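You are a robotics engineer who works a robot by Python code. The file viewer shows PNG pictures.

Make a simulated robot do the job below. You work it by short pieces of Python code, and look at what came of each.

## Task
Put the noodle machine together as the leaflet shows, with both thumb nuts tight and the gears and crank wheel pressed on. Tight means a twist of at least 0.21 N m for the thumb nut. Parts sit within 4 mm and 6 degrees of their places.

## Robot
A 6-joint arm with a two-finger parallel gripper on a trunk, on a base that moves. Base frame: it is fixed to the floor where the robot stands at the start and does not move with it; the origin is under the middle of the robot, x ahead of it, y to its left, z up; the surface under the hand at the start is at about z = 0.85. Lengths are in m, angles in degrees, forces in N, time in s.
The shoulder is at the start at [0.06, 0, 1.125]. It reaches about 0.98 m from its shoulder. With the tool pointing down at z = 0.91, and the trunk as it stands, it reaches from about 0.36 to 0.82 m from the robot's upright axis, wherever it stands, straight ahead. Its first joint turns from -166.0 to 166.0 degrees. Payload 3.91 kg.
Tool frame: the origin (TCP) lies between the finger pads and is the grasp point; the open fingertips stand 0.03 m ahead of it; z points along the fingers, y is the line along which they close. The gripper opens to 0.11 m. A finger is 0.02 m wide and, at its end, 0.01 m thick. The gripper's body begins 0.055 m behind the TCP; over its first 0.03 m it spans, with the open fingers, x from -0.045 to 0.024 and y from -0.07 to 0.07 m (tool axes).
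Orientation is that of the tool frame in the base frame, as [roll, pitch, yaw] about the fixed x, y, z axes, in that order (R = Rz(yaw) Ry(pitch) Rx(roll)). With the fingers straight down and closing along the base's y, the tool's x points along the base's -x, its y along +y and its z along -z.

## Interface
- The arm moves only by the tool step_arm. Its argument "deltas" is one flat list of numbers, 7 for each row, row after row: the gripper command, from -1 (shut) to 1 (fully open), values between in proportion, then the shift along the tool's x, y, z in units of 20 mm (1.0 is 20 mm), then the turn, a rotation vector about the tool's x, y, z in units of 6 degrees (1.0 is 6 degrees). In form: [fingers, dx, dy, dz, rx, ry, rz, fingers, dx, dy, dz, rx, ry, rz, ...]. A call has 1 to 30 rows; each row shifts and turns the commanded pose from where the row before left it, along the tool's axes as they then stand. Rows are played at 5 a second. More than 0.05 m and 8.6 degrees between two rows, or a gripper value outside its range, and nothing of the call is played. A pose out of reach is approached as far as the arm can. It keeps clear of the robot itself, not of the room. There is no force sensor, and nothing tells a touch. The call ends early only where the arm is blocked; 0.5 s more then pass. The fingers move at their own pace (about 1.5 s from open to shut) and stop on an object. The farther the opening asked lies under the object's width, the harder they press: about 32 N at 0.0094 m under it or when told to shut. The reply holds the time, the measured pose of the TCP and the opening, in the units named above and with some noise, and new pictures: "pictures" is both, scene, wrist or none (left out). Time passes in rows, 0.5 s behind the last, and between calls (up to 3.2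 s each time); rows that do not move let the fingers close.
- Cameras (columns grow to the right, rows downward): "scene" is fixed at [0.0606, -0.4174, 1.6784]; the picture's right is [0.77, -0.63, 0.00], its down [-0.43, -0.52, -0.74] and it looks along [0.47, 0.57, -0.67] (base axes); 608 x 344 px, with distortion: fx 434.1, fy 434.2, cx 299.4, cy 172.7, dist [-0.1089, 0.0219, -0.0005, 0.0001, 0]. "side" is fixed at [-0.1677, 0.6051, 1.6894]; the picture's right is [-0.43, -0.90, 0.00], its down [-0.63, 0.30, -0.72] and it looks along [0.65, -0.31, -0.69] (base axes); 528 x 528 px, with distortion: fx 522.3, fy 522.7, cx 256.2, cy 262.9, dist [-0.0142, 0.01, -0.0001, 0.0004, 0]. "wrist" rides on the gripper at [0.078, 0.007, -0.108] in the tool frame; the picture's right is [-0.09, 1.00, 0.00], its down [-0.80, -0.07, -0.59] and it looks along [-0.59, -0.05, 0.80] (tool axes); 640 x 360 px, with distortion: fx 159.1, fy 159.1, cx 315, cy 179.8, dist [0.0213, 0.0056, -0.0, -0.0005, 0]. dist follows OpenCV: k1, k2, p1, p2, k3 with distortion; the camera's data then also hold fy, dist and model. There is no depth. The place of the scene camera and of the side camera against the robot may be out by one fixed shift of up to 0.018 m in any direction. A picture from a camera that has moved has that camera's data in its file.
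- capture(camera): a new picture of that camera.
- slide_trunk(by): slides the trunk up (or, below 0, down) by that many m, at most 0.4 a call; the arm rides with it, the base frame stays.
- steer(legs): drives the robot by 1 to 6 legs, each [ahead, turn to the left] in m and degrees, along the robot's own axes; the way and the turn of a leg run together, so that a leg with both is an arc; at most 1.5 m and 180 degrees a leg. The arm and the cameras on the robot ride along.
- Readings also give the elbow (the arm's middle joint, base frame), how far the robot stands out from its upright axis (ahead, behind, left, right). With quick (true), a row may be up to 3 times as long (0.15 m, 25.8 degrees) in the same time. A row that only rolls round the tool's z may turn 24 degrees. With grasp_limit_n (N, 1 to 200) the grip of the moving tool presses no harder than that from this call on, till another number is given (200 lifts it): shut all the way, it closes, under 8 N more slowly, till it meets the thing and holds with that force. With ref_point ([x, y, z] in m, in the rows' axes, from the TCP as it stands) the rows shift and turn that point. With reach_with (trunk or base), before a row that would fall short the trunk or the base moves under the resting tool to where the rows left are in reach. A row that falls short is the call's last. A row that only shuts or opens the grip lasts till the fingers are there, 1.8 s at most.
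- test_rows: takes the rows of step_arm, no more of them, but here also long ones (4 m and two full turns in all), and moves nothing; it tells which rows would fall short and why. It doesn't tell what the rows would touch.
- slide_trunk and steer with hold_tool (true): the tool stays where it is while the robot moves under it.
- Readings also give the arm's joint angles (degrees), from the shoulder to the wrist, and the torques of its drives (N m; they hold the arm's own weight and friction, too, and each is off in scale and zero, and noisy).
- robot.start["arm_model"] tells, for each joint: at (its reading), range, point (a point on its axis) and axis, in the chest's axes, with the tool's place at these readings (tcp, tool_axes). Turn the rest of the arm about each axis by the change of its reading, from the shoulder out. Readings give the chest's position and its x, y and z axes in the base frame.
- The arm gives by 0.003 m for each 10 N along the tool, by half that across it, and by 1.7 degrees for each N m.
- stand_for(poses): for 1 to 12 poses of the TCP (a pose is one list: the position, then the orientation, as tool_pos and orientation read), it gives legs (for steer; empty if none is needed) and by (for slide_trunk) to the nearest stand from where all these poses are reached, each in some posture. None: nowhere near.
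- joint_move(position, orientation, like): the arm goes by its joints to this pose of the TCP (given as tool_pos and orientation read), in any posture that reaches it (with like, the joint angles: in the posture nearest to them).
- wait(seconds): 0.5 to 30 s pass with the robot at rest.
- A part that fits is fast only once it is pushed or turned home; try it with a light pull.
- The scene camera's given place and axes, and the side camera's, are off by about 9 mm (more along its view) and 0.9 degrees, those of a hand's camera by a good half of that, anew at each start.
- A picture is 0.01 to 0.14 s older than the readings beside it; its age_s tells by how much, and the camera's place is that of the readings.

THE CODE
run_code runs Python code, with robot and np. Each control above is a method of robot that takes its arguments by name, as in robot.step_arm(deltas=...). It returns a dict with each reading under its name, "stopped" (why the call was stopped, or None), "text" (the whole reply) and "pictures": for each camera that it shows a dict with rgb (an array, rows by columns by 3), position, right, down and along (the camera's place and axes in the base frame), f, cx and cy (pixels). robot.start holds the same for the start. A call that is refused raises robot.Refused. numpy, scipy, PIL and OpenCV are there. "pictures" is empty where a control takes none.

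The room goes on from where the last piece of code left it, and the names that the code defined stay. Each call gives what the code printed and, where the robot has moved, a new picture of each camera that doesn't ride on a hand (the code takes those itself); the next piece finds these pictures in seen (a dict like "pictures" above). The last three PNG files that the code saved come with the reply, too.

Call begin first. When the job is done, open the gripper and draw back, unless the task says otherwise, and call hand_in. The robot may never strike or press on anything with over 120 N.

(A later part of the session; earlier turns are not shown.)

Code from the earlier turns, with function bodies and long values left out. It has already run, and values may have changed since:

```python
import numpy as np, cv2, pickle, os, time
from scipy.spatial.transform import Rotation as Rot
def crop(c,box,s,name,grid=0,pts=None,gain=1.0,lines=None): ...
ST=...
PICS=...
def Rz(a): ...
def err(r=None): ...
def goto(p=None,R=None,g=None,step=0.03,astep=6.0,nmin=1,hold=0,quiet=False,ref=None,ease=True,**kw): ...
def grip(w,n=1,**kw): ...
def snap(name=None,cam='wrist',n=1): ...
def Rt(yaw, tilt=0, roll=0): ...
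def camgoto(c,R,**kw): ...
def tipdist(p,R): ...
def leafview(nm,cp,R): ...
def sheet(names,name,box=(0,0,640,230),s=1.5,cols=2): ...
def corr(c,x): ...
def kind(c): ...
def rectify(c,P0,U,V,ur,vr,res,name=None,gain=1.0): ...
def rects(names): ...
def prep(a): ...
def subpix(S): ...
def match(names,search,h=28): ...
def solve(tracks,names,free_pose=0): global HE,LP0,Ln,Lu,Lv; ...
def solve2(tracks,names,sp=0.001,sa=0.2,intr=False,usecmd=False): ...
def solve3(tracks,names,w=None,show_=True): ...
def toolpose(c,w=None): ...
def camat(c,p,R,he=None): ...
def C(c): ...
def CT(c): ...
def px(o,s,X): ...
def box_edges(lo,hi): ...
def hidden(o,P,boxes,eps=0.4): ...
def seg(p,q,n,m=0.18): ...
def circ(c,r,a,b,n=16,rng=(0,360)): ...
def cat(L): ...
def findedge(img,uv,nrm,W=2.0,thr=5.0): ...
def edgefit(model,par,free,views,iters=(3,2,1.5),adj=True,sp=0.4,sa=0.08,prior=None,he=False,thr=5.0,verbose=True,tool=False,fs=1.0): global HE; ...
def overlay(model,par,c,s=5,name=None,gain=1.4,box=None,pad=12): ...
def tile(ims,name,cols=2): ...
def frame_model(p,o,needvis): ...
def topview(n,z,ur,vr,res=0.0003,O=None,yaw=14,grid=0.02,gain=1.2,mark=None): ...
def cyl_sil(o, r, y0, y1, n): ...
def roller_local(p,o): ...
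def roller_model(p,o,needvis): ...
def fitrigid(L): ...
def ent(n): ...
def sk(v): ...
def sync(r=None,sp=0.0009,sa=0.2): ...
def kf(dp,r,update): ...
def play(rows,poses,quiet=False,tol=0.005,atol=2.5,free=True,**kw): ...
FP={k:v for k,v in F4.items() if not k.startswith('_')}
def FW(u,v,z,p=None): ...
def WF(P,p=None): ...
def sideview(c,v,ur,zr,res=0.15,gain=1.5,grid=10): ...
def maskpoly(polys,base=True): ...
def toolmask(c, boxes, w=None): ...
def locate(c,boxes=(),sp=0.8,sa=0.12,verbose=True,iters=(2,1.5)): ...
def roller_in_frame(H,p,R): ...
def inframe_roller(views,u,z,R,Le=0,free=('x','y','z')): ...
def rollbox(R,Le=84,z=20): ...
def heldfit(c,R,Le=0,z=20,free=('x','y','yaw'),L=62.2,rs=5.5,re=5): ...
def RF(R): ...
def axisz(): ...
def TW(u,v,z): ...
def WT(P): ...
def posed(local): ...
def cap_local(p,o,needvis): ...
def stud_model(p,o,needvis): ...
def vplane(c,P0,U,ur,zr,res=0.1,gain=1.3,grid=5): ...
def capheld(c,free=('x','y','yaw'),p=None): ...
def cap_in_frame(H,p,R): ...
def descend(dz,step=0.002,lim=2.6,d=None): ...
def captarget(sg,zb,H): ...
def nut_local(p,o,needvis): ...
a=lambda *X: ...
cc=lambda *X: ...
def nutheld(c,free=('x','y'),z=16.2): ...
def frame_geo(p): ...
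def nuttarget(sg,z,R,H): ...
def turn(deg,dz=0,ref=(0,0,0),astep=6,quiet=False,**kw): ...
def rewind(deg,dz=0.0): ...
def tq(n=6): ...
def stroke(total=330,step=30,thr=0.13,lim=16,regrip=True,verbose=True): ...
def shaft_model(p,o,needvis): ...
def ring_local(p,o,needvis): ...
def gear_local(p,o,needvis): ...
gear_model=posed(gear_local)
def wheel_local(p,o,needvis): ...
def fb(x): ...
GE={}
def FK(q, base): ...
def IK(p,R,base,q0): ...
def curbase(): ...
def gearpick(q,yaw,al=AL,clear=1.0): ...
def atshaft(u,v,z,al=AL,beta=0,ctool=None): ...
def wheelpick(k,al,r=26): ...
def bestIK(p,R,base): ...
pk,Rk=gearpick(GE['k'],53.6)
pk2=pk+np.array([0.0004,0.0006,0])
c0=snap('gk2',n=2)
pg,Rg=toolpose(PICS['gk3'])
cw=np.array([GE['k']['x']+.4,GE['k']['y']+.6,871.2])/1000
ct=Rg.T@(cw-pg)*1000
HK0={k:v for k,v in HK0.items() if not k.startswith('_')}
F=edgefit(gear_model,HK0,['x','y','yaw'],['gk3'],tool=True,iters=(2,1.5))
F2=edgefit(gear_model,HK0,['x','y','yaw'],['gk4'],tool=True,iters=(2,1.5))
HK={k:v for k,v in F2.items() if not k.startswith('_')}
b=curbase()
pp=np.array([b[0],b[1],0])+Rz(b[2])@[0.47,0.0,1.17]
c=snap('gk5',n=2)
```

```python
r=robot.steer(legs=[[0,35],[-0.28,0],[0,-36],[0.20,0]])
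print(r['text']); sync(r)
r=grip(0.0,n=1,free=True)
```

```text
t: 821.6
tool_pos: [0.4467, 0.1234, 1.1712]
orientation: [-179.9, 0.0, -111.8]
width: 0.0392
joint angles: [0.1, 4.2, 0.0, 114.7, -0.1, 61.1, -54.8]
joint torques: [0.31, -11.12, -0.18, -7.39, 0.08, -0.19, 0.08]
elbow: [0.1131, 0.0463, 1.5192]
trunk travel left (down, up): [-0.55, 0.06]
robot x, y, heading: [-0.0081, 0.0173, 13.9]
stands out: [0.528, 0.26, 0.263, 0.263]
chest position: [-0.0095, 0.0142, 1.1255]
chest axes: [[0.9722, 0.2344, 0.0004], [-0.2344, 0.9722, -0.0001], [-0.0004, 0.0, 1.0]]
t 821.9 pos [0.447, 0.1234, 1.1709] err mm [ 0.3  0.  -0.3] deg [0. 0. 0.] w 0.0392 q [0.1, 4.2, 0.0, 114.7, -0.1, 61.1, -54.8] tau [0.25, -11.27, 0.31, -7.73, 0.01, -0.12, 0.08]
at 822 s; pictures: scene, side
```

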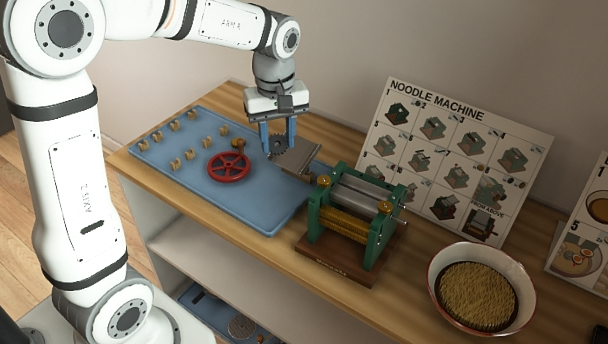

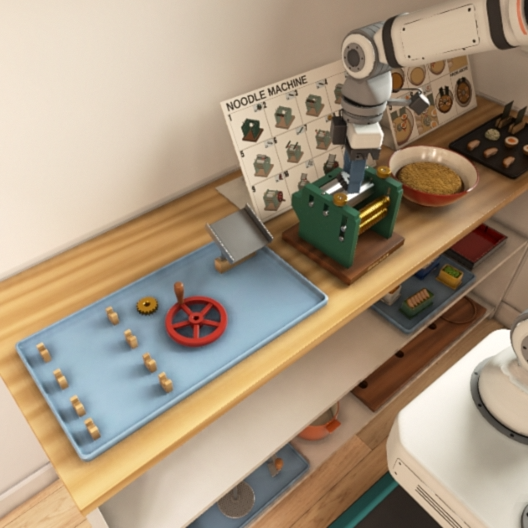

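```python
b=curbase(); q=np.array(ST['last']['joint angles'])
ctk=np.array([HK['x'],HK['y'],HK['z']])/1000; print(ctk)
for (u,v,z,be) in [(69,-180,1100,0),(69,-140,986,0),(69,-96,986,0),(69,-96,986,10),(27,-96,986,0)]:
    p,R=atshaft(u,v,z,40,be,ctk); qq,m=IK(p,R,b,[-30,50,0,80,50,60,-100]); 
    print((u,v,z,be),qq.round(0),round(m,1),[WF(x).round(0) for x in FK(qq,b)[2][3:]])
goto(FW(30,-150,1165),RF(Rt(90,0)),step=0.03,astep=5)
```

```text
[-0.0026  0.      0.0204]
(69, -180, 1100, 0) [  41.   68.    0.   27.   39.  118. -126.] -3.3 [array([-197.,  -95., 1239.]), array([-110., -179., 1266.]), array([  69., -354., 1243.]), array([  69., -301., 1198.])]
(69, -140, 986, 0) [  38.   66.    0.   50.   35.  101. -137.] 14.4 [array([-191.,  -80., 1255.]), array([ -99., -162., 1238.]), array([  69., -314., 1129.]), array([  69., -261., 1084.])]
(69, -96, 986, 0) [  36.   60.    0.   61.   36.   94. -139.] 20.6 [array([-190.,  -58., 1291.]), array([ -97., -134., 1261.]), array([  69., -270., 1129.]), array([  69., -217., 1084.])]
(69, -96, 986, 10) [  37.   58.    0.   68.   41.   89. -149.] 22.8 [array([-202.,  -59., 1309.]), array([-112., -136., 1271.]), array([  44., -270., 1127.]), array([  52., -217., 1082.])]
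(27, -96, 986, 0) [  38.   56.    0.   71.   35.   91. -143.] 23.8 [array([-211.,  -59., 1321.]), array([-123., -137., 1280.]), array([  27., -270., 1129.]), array([  27., -217., 1084.])]
t 824.8 pos [0.6281, -0.124, 1.1649] err mm [-0.   0.6 -0.2] deg [-0.2 -0.  -0. ] w 0.0392 q [28.3, 30.7, 0.0, 77.7, -0.2, 71.5, -122.4] tau [0.67, -20.45, 0.13, -8.45, -0.05, -0.15, 0.06]
at 825 s; pictures: scene, side
```

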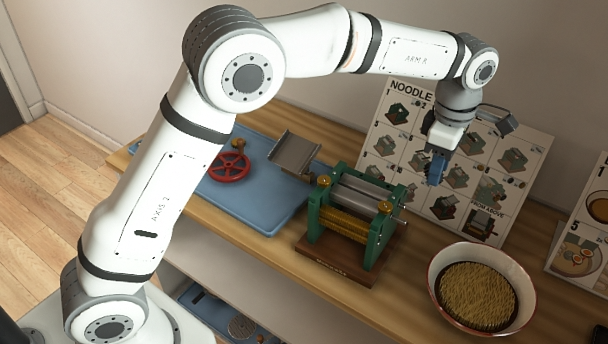

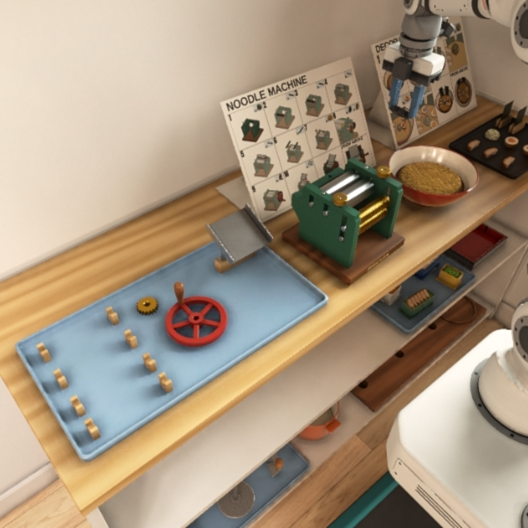

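```python
p,R=atshaft(55,-150,1070,65,0,ctk); goto(p,R,step=0.02,astep=4)
p,R=atshaft(69,-152,1015,40,0,ctk); goto(p,R,step=0.015,astep=4)
c=snap('gs0',n=3); crop(c,(140,0,500,260),4,'a.png',gain=1.5)
cs=snap('sc','scene'); crop(cs,(330,100,600,344),4,'b.png',gain=1.2)
```

```text
t 826.8 pos [0.6554, -0.1286, 1.0861] err mm [ 0.1 -0.3 -0.7] deg [-0.1 -0.1  0.2] w 0.0392 q [34.3, 46.8, 0.0, 64.4, 19.3, 85.1, -133.0] tau [-0.44, -25.24, 0.07, -7.48, 0.3, 0.14, 0.03] 
t 828.8 pos [0.6721, -0.1312, 1.025] err mm [ 0.9  0.4 -0.5] deg [0.2 0.1 0.1] w 0.0392 q [38.4, 65.8, 0.0, 45.4, 35.8, 104.7, -134.8] tau [0.43, -28.06, 0.02, -7.4, 0.63, 0.43, 0.0]
at 829 s; pictures: scene, side, a.png, b.png
```

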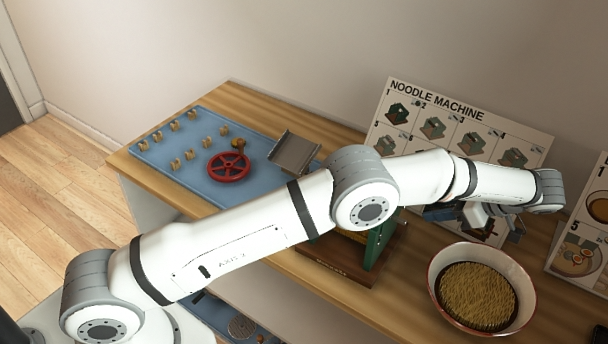

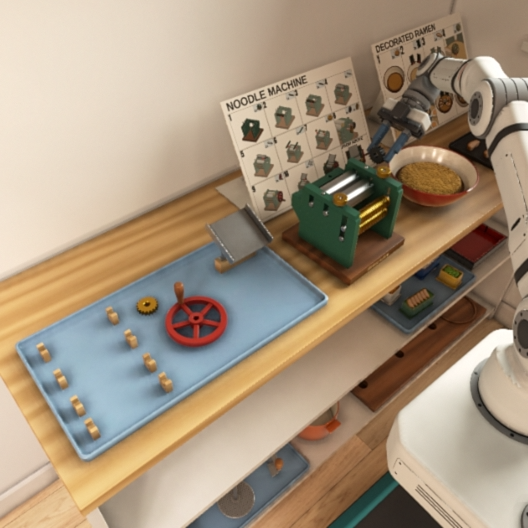

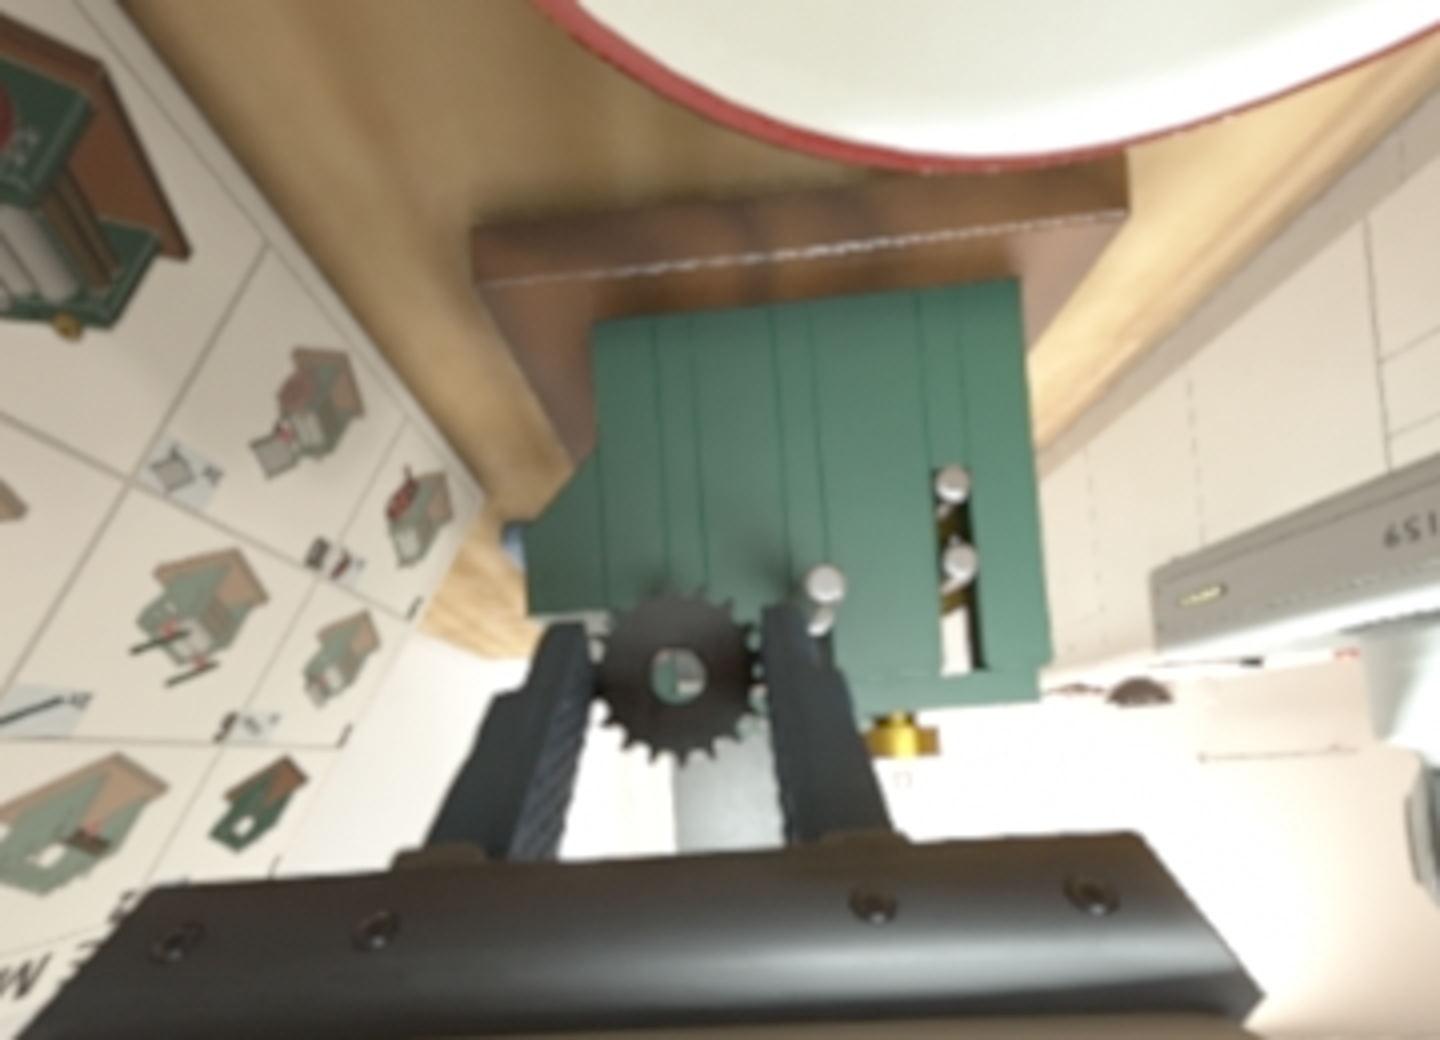

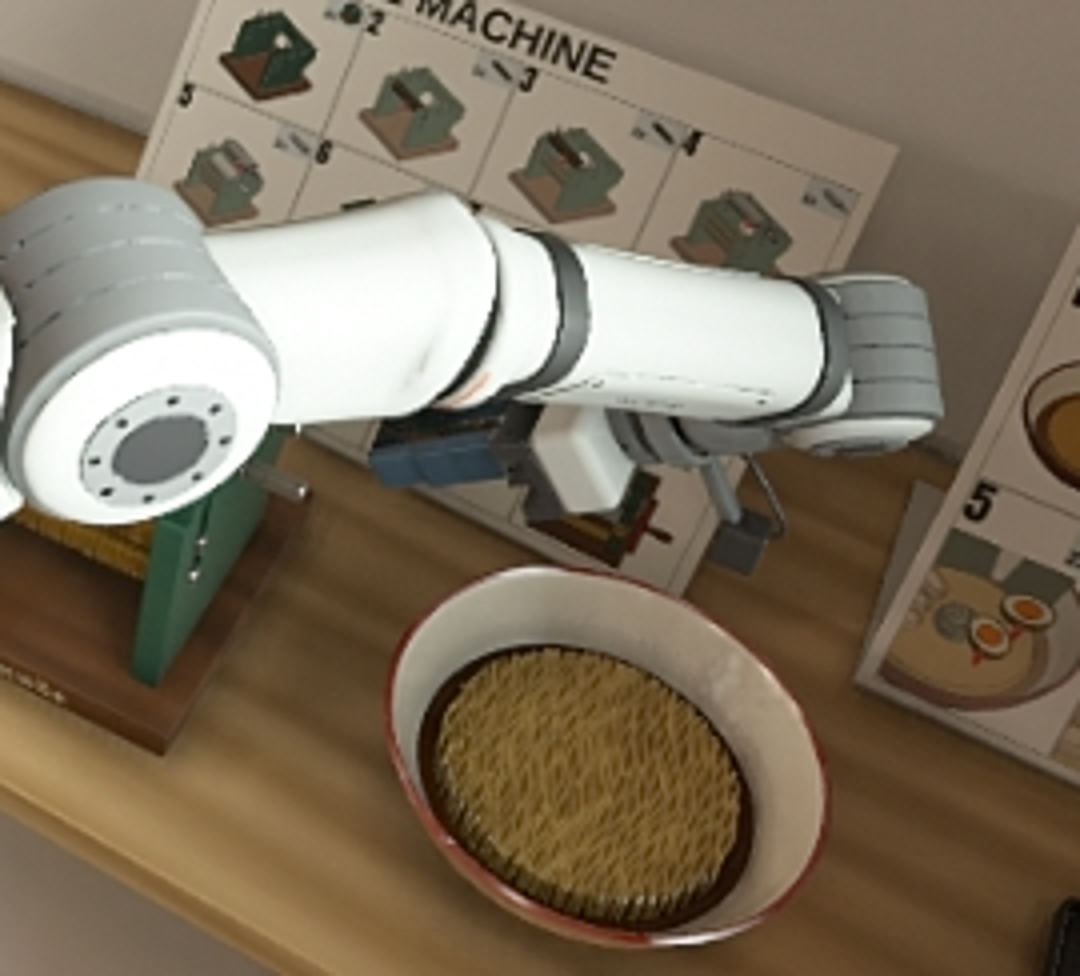

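```python
names=[]
for i,(u,v,z) in enumerate([(69,-145,1045),(95,-135,1040),(30,-140,1045),(-10,-140,1035),(69,-125,1035)]):
    p,R=atshaft(u,v,z,40,0,ctk); goto(p,R,step=0.02,astep=4,quiet=True,hold=1)
    snap('gs%d'%(i+1),n=3); names.append('gs%d'%(i+1))
def end_model(p,o,needvis):
    R=Rz(FP['yaw']); t=np.array([FP['x'],FP['y'],FP.get('dz',0)]); E=[]
    for k in p.get('which','12'):
        E.append(circ((p['u'+k],p['e'+k]+0.5,p['z'+k]),p['r'],(1,0,0),(0,0,1),16))
    P,T=cat(E); return (P@R.T+t)/1000,T@R.T,np.ones(len(P),bool)
SE=dict(u1=27,z1=985.7,e1=-117,u2=69,z2=985.7,e2=-97,r=6)
tile([overlay(end_model,SE,C(n),6,None,gain=1.2,box=None,pad=22) for n in names],'a.png',cols=3)
```

```text
at 835 s; pictures: scene, side, a.png
```

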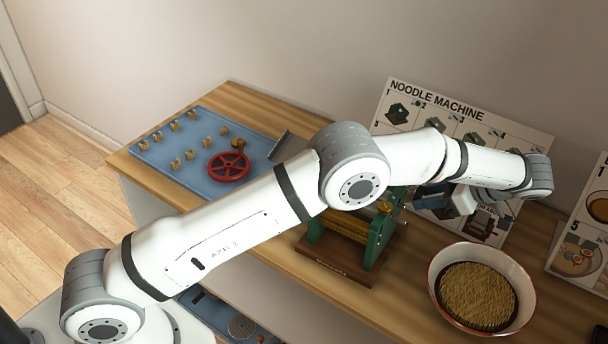

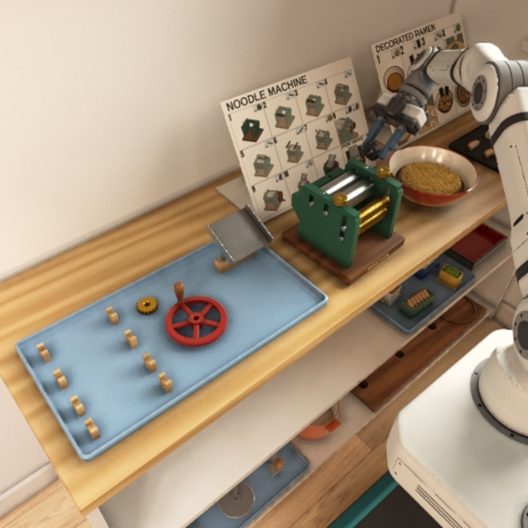

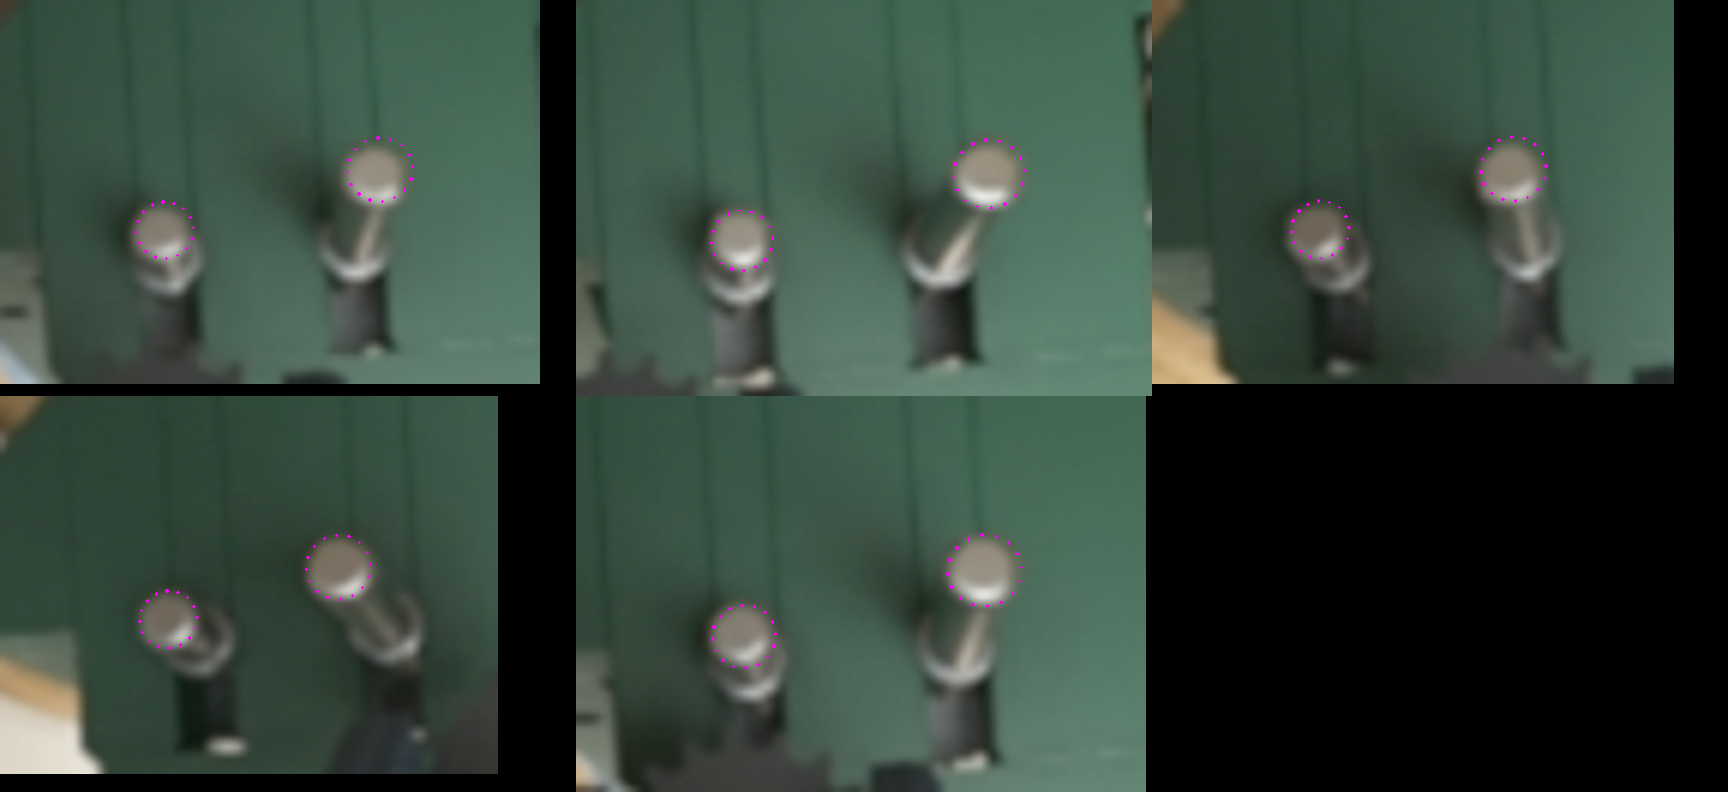

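```python
print({k:round(float(v),2) for k,v in FP.items() if not k.startswith('_')})
gearbox=[((-22,-23,3),(18,23,44))]
def side_model(p,o,needvis):
    R=Rz(p['yaw']); t=np.array([p['x'],p['y'],0]); E=[]; v=-p['vo']
    E.append(seg((p['u0'],v,p['zb']),(p['u0'],v,1008),16,0.05))
    E.append(seg((p['ur'],v,p['zb']),(p['ur'],v,930),8,0.1))
    E.append(seg((p['u0'],v,p['zb']),(p['ur'],v,p['zb']),16,0.05))
    E.append(seg((p['c1'],v,960),(p['c1'],v,980),4,0.2))
    E.append(seg((p['b0'],-p['bv'],p['z0']),(p['b1'],-p['bv'],p['z0']),1,0.5))
    for s in (1,-1): E.append(seg((p['s1']+s*p['ws'],v,990),(p['s1']+s*p['ws'],v,1008),4,0.1))
    for k in p.get('which','12'):
        E.append(circ((p['u_'+k],p['e'+k]+0.5,p['z_'+k]),p['r'],(1,0,0),(0,0,1),16))
    for k in '34':
        E.append(circ((p['u_'+k],p['e3'],p['z_'+k]),p['r3'],(1,0,0),(0,0,1),10))
    P,T=cat(E); return (P@R.T+t)/1000,T@R.T,np.ones(len(P),bool)
SM={k:v for k,v in FP.items() if not k.startswith('_')}
SM.update(ur=FP['u1'],b1=150,z0=874,ws=7,u_1=27,z_1=985.7,e1=-117,u_2=69,z_2=985.7,e2=-97,r=5.7,u_3=FP['s1'],u_4=FP['s1'],z_3=945.5,z_4=973,e3=-84,r3=5.7)
for n in names+['gs0']: PICS[n]['mask']=toolmask(PICS[n],gearbox)
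S1=edgefit(side_model,SM,['u0','ur','zb','c1','s1','ws','u_1','z_1','e1','u_2','z_2','e2','r','u_3','z_3','u_4','z_4','e3','r3'],names,iters=(2.5,2,1.5),sp=0.5,sa=0.1,verbose=2)
tile([overlay(side_model,S1,S1['_cams'][i],5,None,gain=1.2,box=(240,20,440,180)) for i in (0,3)],'a.png',cols=2)
```

```text
{'x': 553.79, 'y': 8.45, 'dz': -0.35, 'yaw': 17.63, 'u0': -51.92, 'u1': 96.08, 's1': -23.5, 's2': 26.76, 's3': 68.96, 'w': 12.93, 'zt': 1010.81, 'z1': 939.94, 'z2': 979.7, 'zb': 874.2, 'vi': 64.46, 'vo': 79.75, 'uh': 115.33, 'vh': 35.17, 'zc': 979.99, 'rh': 4.03, 'c0': 104.24, 'c1': 126.09, 'b0': -76.82, 'bv': 98.43, 'ch': 1.66, 'caps': 1.0, 'zcap': 1022.6, 'cuL': 0.0, 'cvL': 0.0, 'cuR': 0.0, 'cvR': 0.0}
u0=-51.88(0.28) ur=98.41(0.31) zb=875.14(0.25) c1=127.70(0.32) s1=-22.82(0.28) ws=6.58(0.12) u_1=27.51(0.26) z_1=985.36(0.34) e1=-115.24(0.63) u_2=69.87(0.28) z_2=985.24(0.35) e2=-95.98(0.74) r=5.44(0.06) u_3=-23.39(0.36) z_3=945.57(0.44) u_4=-23.53(0.36) z_4=972.35(0.37) e3=-81.36(0.66) r3=5.37(0.08)
n [102, 102, 101, 94, 101] med px [0.13, 0.11, 0.11, 0.17, 0.1]
[[-0.16 -0.26 -0.39 -0.01  0.    0.01]
 [ 0.4   0.21  0.34  0.01  0.03 -0.04]
 [-0.38  0.13 -0.46  0.01  0.01 -0.01]
 [ 0.06 -0.24  0.13 -0.05  0.01 -0.01]
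 [ 0.04  0.28  0.39  0.03  0.05 -0.01]]
at 835 s; pictures: a.png
```

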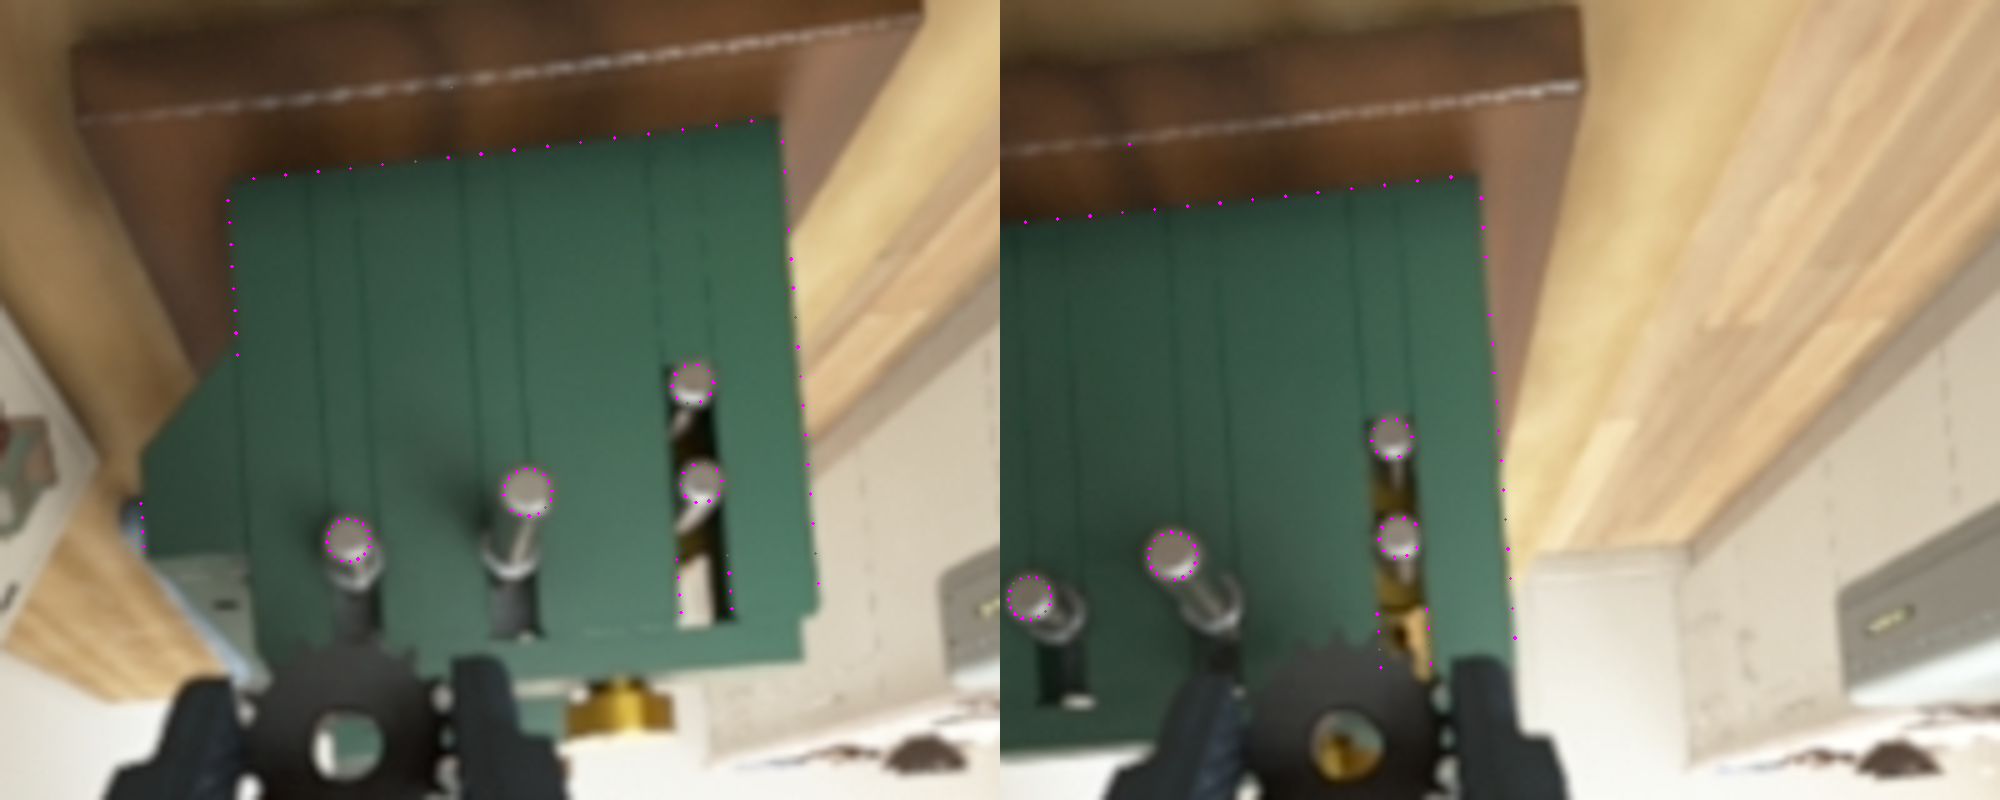

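```python
SM={k:v for k,v in S1.items() if not k.startswith('_')}
def bore_local(p,o,needvis):
    P0,T0,v0=gear_local({**p},o,needvis); P0,T0=P0[:-16],T0[:-16]
    h=p['h']; c=p['c']
    Pn,Tn=circ((0,0,-c),p['r'],(1,0,0),(0,1,0),20); Pf,Tf=circ((0,0,-h+c),p['r'],(1,0,0),(0,1,0),20)
    # through-hole outline
    def at(P,z): t=(z-o[2])/(P[:,2]-o[2]); return o[:2]+(P[:,:2]-o[:2])*t[:,None]
    vn=np.linalg.norm(at(Pn,-h+c),axis=1)<p['r']; vf=np.linalg.norm(at(Pf,-c),axis=1)<p['r']
    vt=np.abs((p['R0']@Rz(p['yaw'])@P0.T).T[:,1])<16.5
    return np.vstack([P0,Pn,Pf]),np.vstack([T0,Tn,Tf]),np.r_[vt,vn,vf]
bore_model=posed(bore_local)
HK.update(h=12,c=1.0,r=6.5)
PICS['gk4'].pop('mask',None); PICS['gk4']['mask']=np.full((360,640),255,np.uint8)
B=edgefit(bore_model,HK,['x','y','yaw','r'],['gk4'],tool=True,iters=(2,1.5,1.2))
B2=edgefit(bore_model,B,['x','y','yaw','r','ry','rx'],['gk4'],tool=True,iters=(1.5,1.2))
p,R=atshaft(69.9,-122,1010,40,0,ctk); goto(p,R,step=0.015,quiet=True)
p,R=atshaft(69.9,-113,985.2,40,0,ctk); goto(p,R,step=0.008,hold=1)
c=snap('gi0',n=4)
def sloc(c,boxes,which='1',verbose=True,**kw):
    c=PICS[c] if isinstance(c,str) else c
    c['mask']=toolmask(c,boxes); c.pop('adj',None)
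    F=edgefit(side_model,{**SM,'which':which},[],[c],iters=(2,1.5),sp=0.8,sa=0.1,verbose=False); d=F['_adj'][0]
    c['adj']=np.r_[d[:3]/1000,np.radians(d[3:])]; p,R=toolpose(c)
    if verbose: print('n',len(F['_obs'][0][0]),'tool in frame',WF(p).round(2),'cmd',WF(c['cmd_p']).round(2),'rot vs cmd',(Rz(-FP['yaw'])@np.degrees(Rot.from_matrix(R@c['cmd_R'].T).as_rotvec())).round(2))
    return p,R
p,R=sloc(c,gearbox); print('gear near-face centre',WF(p+R@ctk), 'axis',Rz(-FP['yaw'])@R@HK['R0'][:,2])
im1=overlay(bore_model,B,CT('gk4'),12,None,box=(280,138,342,200),gain=1.0)
im2=overlay(bore_model,B,CT(c),12,None,box=(280,138,342,200),gain=1.3)
im3=overlay(end_model,dict(u2=SM['u_2'],z2=SM['z_2'],e2=SM['e2'],r=5.44,which='2'),C(c),12,None,box=(280,138,342,200),gain=1.3)
tile([im1,im2,im3,crop(c,(250,100,400,250),4.9,None,gain=1.4)],'a.png',cols=2)
```

```text
x=-2.21(0.15) y=-0.05(0.11) yaw=0.29(0.38) r=6.62(0.12)
n [38] med px [0.14]
x=-2.38(0.23) y=0.02(0.13) yaw=0.20(0.40) r=6.46(0.16) ry=0.47(1.46) rx=-2.58(1.75)
n [39] med px [0.05]
t 837.6 pos [0.6609, -0.095, 0.9954] err mm [ 0.9 -0.4 -0.5] deg [ 0.2  0.1 -0. ] w 0.0392 q [36.1, 62.7, 0.0, 56.6, 36.2, 96.8, -137.9] tau [0.35, -27.68, -0.14, -7.09, 0.64, 0.49, 0.04] 
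n 78 tool in frame [  70.   -130.56  995.13] cmd [  70.02 -130.37  996.25] rot vs cmd [ 0.12  0.03 -0.05]
gear near-face centre [  69.98   -113.2197  984.0685] axis [-0.0014 -1.     -0.0042]
at 838 s; pictures: scene, side, a.png
```

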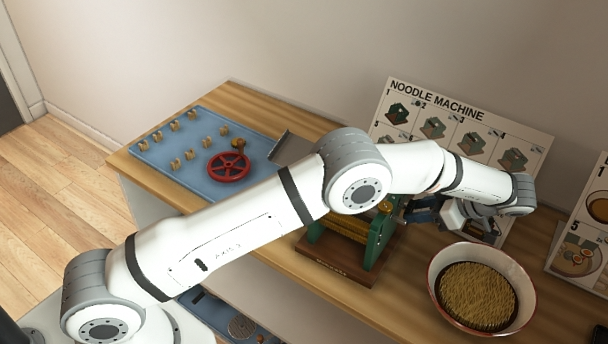

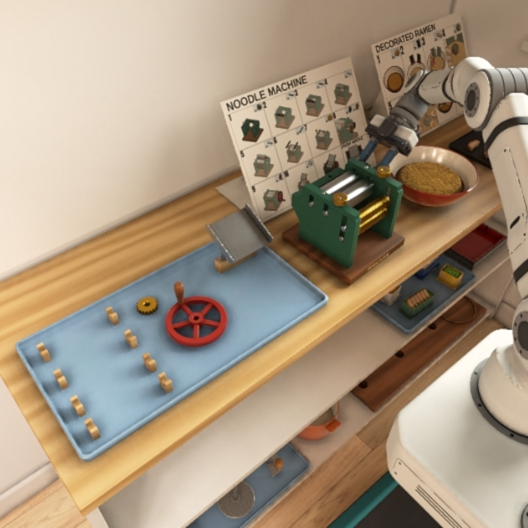

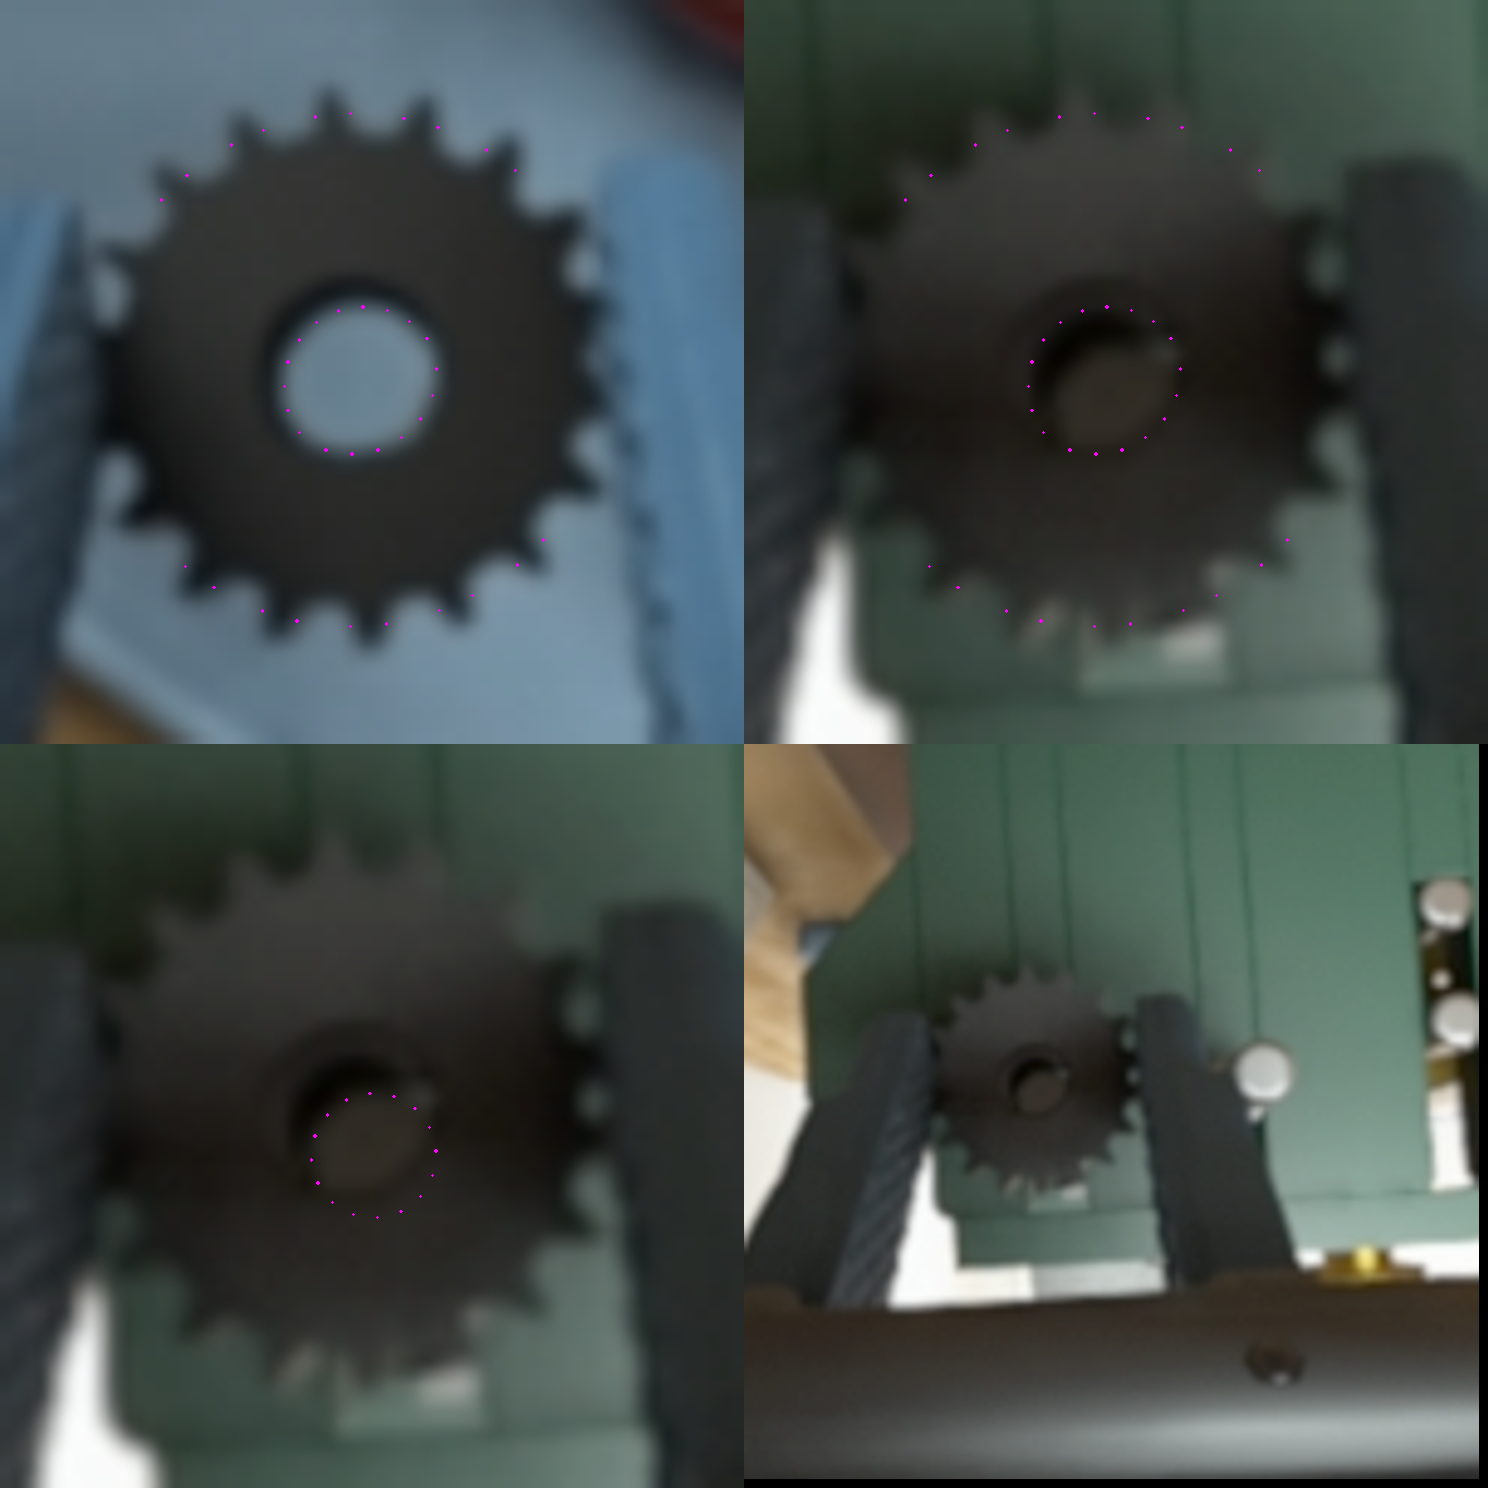

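```python
ctk=np.array([-2.3,0,20.4])/1000
def fd(d): return Rz(FP['yaw'])@np.array(d,float)/1000
def status(name,ct,boxes,which='1',H=None,n=2):
    c=snap(name,n=n); p,R=sloc(c,boxes,which,verbose=False); g=WF(p+R@ct); gc=WF(ST['p']+ST['R']@ct); r=ST['last']
    e,a=err()
    print(name,'vis',g.round(2),'cmd',gc.round(2),'lag(read)',(Rz(-FP['yaw'])@e).round(1),'rot',(Rz(-FP['yaw'])@a).round(1),'w',r['width'],'tau',r['joint torques'])
    return c,g
goto(ST['p']+fd([0,3,1.4]),step=0.004,free=False,quiet=True)
c,g=status('gi1',ctk,gearbox)
ims=[crop(c,(270,128,360,210),6,None,gain=1.8)]
for i in range(4):
    goto(ST['p']+fd([0,2,0]),step=0.004,free=False,quiet=True)
    c,g=status('gi%d'%(i+2),ctk,gearbox); ims.append(crop(c,(270,128,360,210),6,None,gain=1.8))
tile(ims,'a.png',cols=3)
```

```text
gi1 vis [  69.9  -110.46  986.2 ] cmd [  70.02 -110.26  986.3 ] lag(read) [-0.1  0.1 -0.3] rot [ 0.1 -0.1 -0.1] w 0.0392 tau [-0.09, -26.85, 0.04, -7.4, 0.69, 0.56, 0.1]
gi2 vis [  70.21 -108.37  986.1 ] cmd [  70.02 -108.26  986.3 ] lag(read) [ 0.4 -0.6 -0.5] rot [ 0.1 -0.1 -0.1] w 0.0392 tau [-0.09, -26.5, 0.01, -7.66, 0.67, 0.57, 0.08]
gi3 vis [  69.31 -106.47  985.25] cmd [  70.02 -106.26  986.3 ] lag(read) [-1.4 -0.3 -1.8] rot [0.1 0.  0.1] w 0.0392 tau [0.12, -27.23, -0.02, -7.15, 0.7, 0.53, 0.03]
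gi4 vis [  69.49 -104.27  985.73] cmd [  70.02 -104.26  986.3 ] lag(read) [-1.1 -0.5 -0.5] rot [0.1 0.  0.1] w 0.0392 tau [-0.15, -26.38, -0.03, -7.55, 0.69, 0.56, 0.09]
gi5 vis [  69.69 -102.73  985.63] cmd [  70.02 -102.26  986.3 ] lag(read) [ 0.5 -0.9  0.2] rot [ 0.1 -0.1  0.1] w 0.0392 tau [-0.92, -27.56, 0.07, -7.18, 0.96, 0.38, 0.02]
at 840 s; pictures: scene, side, a.png
```

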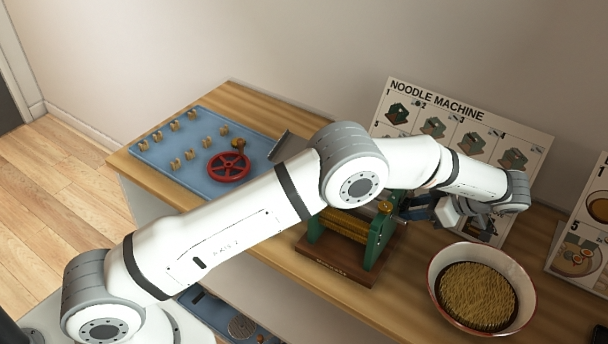

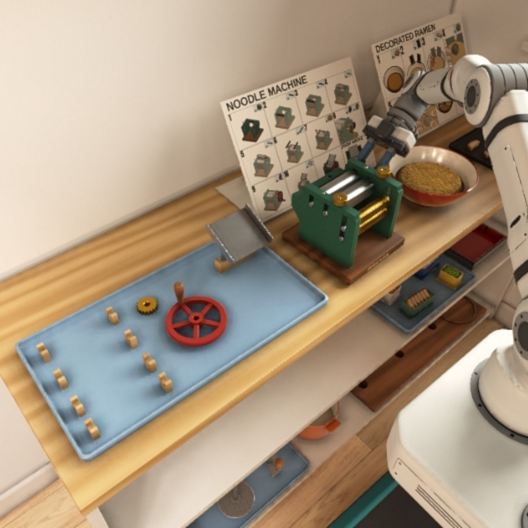

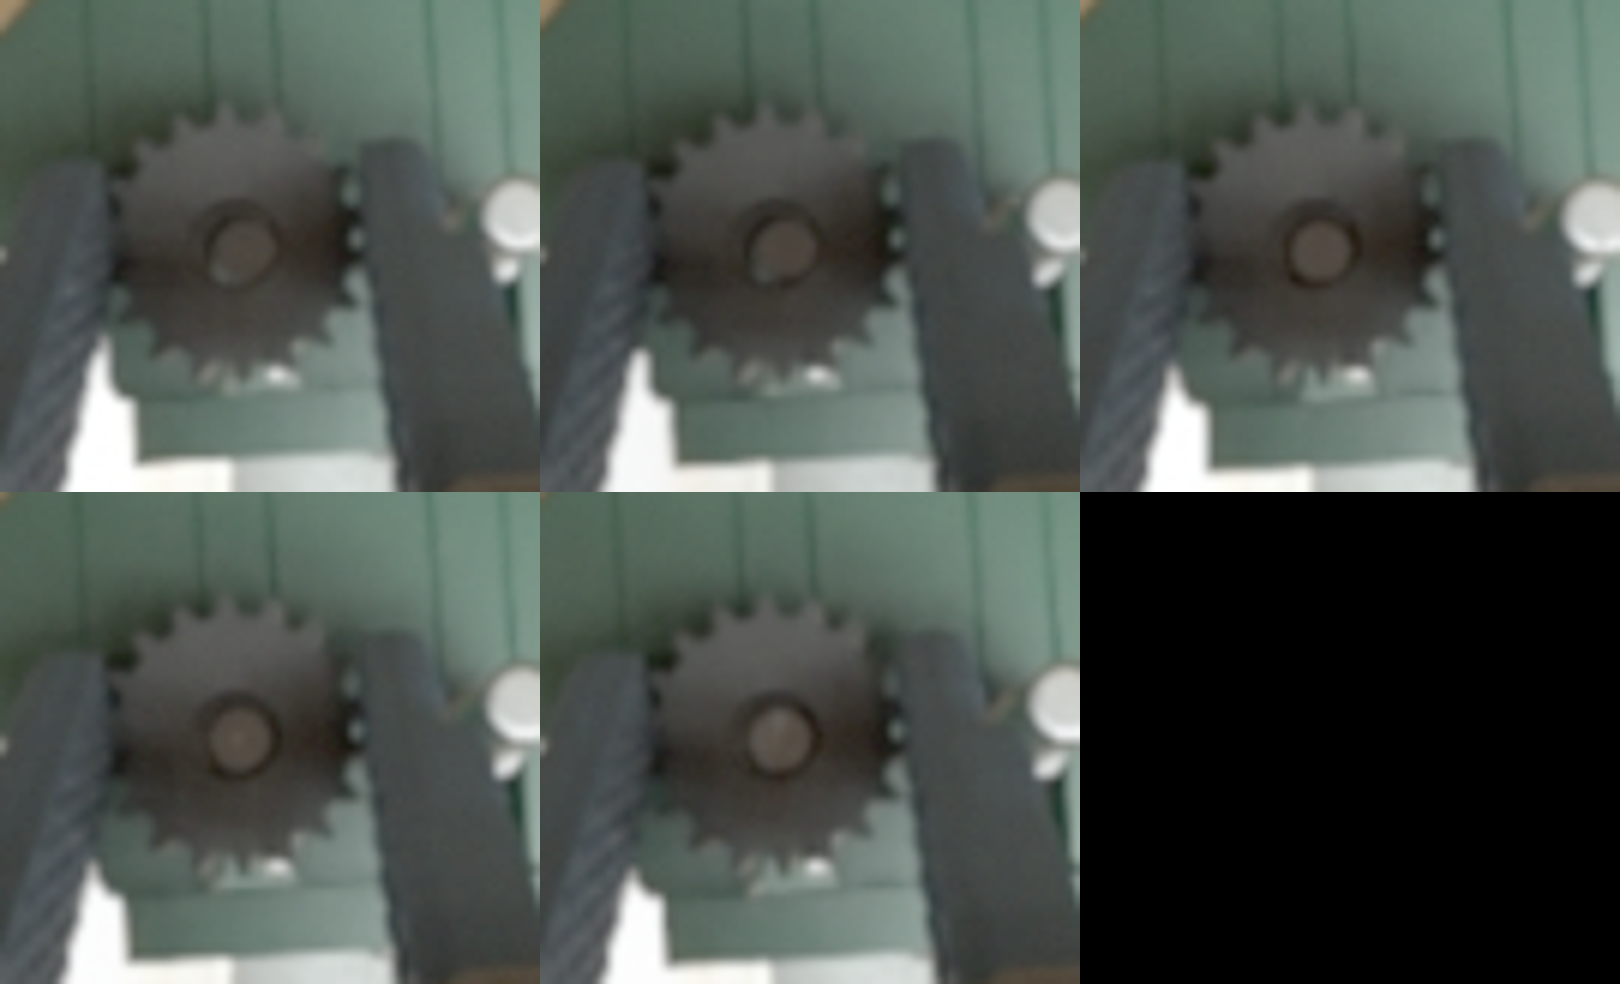

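```python
goto(ST['p']+fd([-0.3,0,-0.5]),step=0.004,free=False,quiet=True)
ims=[]
for i in range(6):
    goto(ST['p']+fd([0,1.5,0]),step=0.004,free=False,quiet=True,tol=0.008)
    c,g=status('gj%d'%i,ctk,gearbox); ims.append(crop(c,(270,128,360,210),6,None,gain=1.8))
    if WF(ST['p']+ST['R']@ctk)[1]-g[1]>4.5: break
tile(ims,'a.png',cols=3)
```

```text
gj0 vis [  68.93 -100.84  985.17] cmd [  69.72 -100.76  985.8 ] lag(read) [-1.5  0.   0.3] rot [ 0.1 -0.1  0. ] w 0.0392 tau [-0.26, -27.08, 0.28, -6.73, 0.59, 0.5, 0.01]
gj1 vis [ 69.51 -99.24 986.02] cmd [ 69.72 -99.26 985.8 ] lag(read) [0.3 0.2 0.6] rot [ 0.1 -0.1  0. ] w 0.0392 tau [0.2, -27.27, -0.05, -7.01, 0.63, 0.58, 0.06]
gj2 vis [ 69.7  -98.11 985.83] cmd [ 69.72 -97.76 985.8 ] lag(read) [-1.8 -1.7  1. ] rot [ 0.1 -0.1  0. ] w 0.0392 tau [-0.32, -26.34, 0.02, -7.46, 0.72, 0.48, 0.09]
gj3 vis [ 69.5  -96.37 985.41] cmd [ 69.72 -96.26 985.8 ] lag(read) [-0.  -1.2  0.2] rot [ 0.1 -0.1 -0.1] w 0.0392 tau [-1.43, -26.67, -0.09, -6.95, 0.97, 0.75, 0.05]
gj4 vis [ 69.34 -96.43 985.51] cmd [ 69.72 -94.76 985.8 ] lag(read) [-0.1 -2.7  0.4] rot [ 0.1 -0.1  0. ] w 0.0392 tau [-2.32, -26.7, 0.16, -6.47, 1.18, 0.62, 0.01]
gj5 vis [ 69.61 -94.57 985.53] cmd [ 69.72 -93.26 985.8 ] lag(read) [-0.1 -1.3  1.2] rot [-0.1 -0.1  0. ] w 0.0392 tau [-2.1, -25.94, 0.09, -6.71, 1.1, 1.1, 0.04]
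at 844 s; pictures: scene, side, a.png
```

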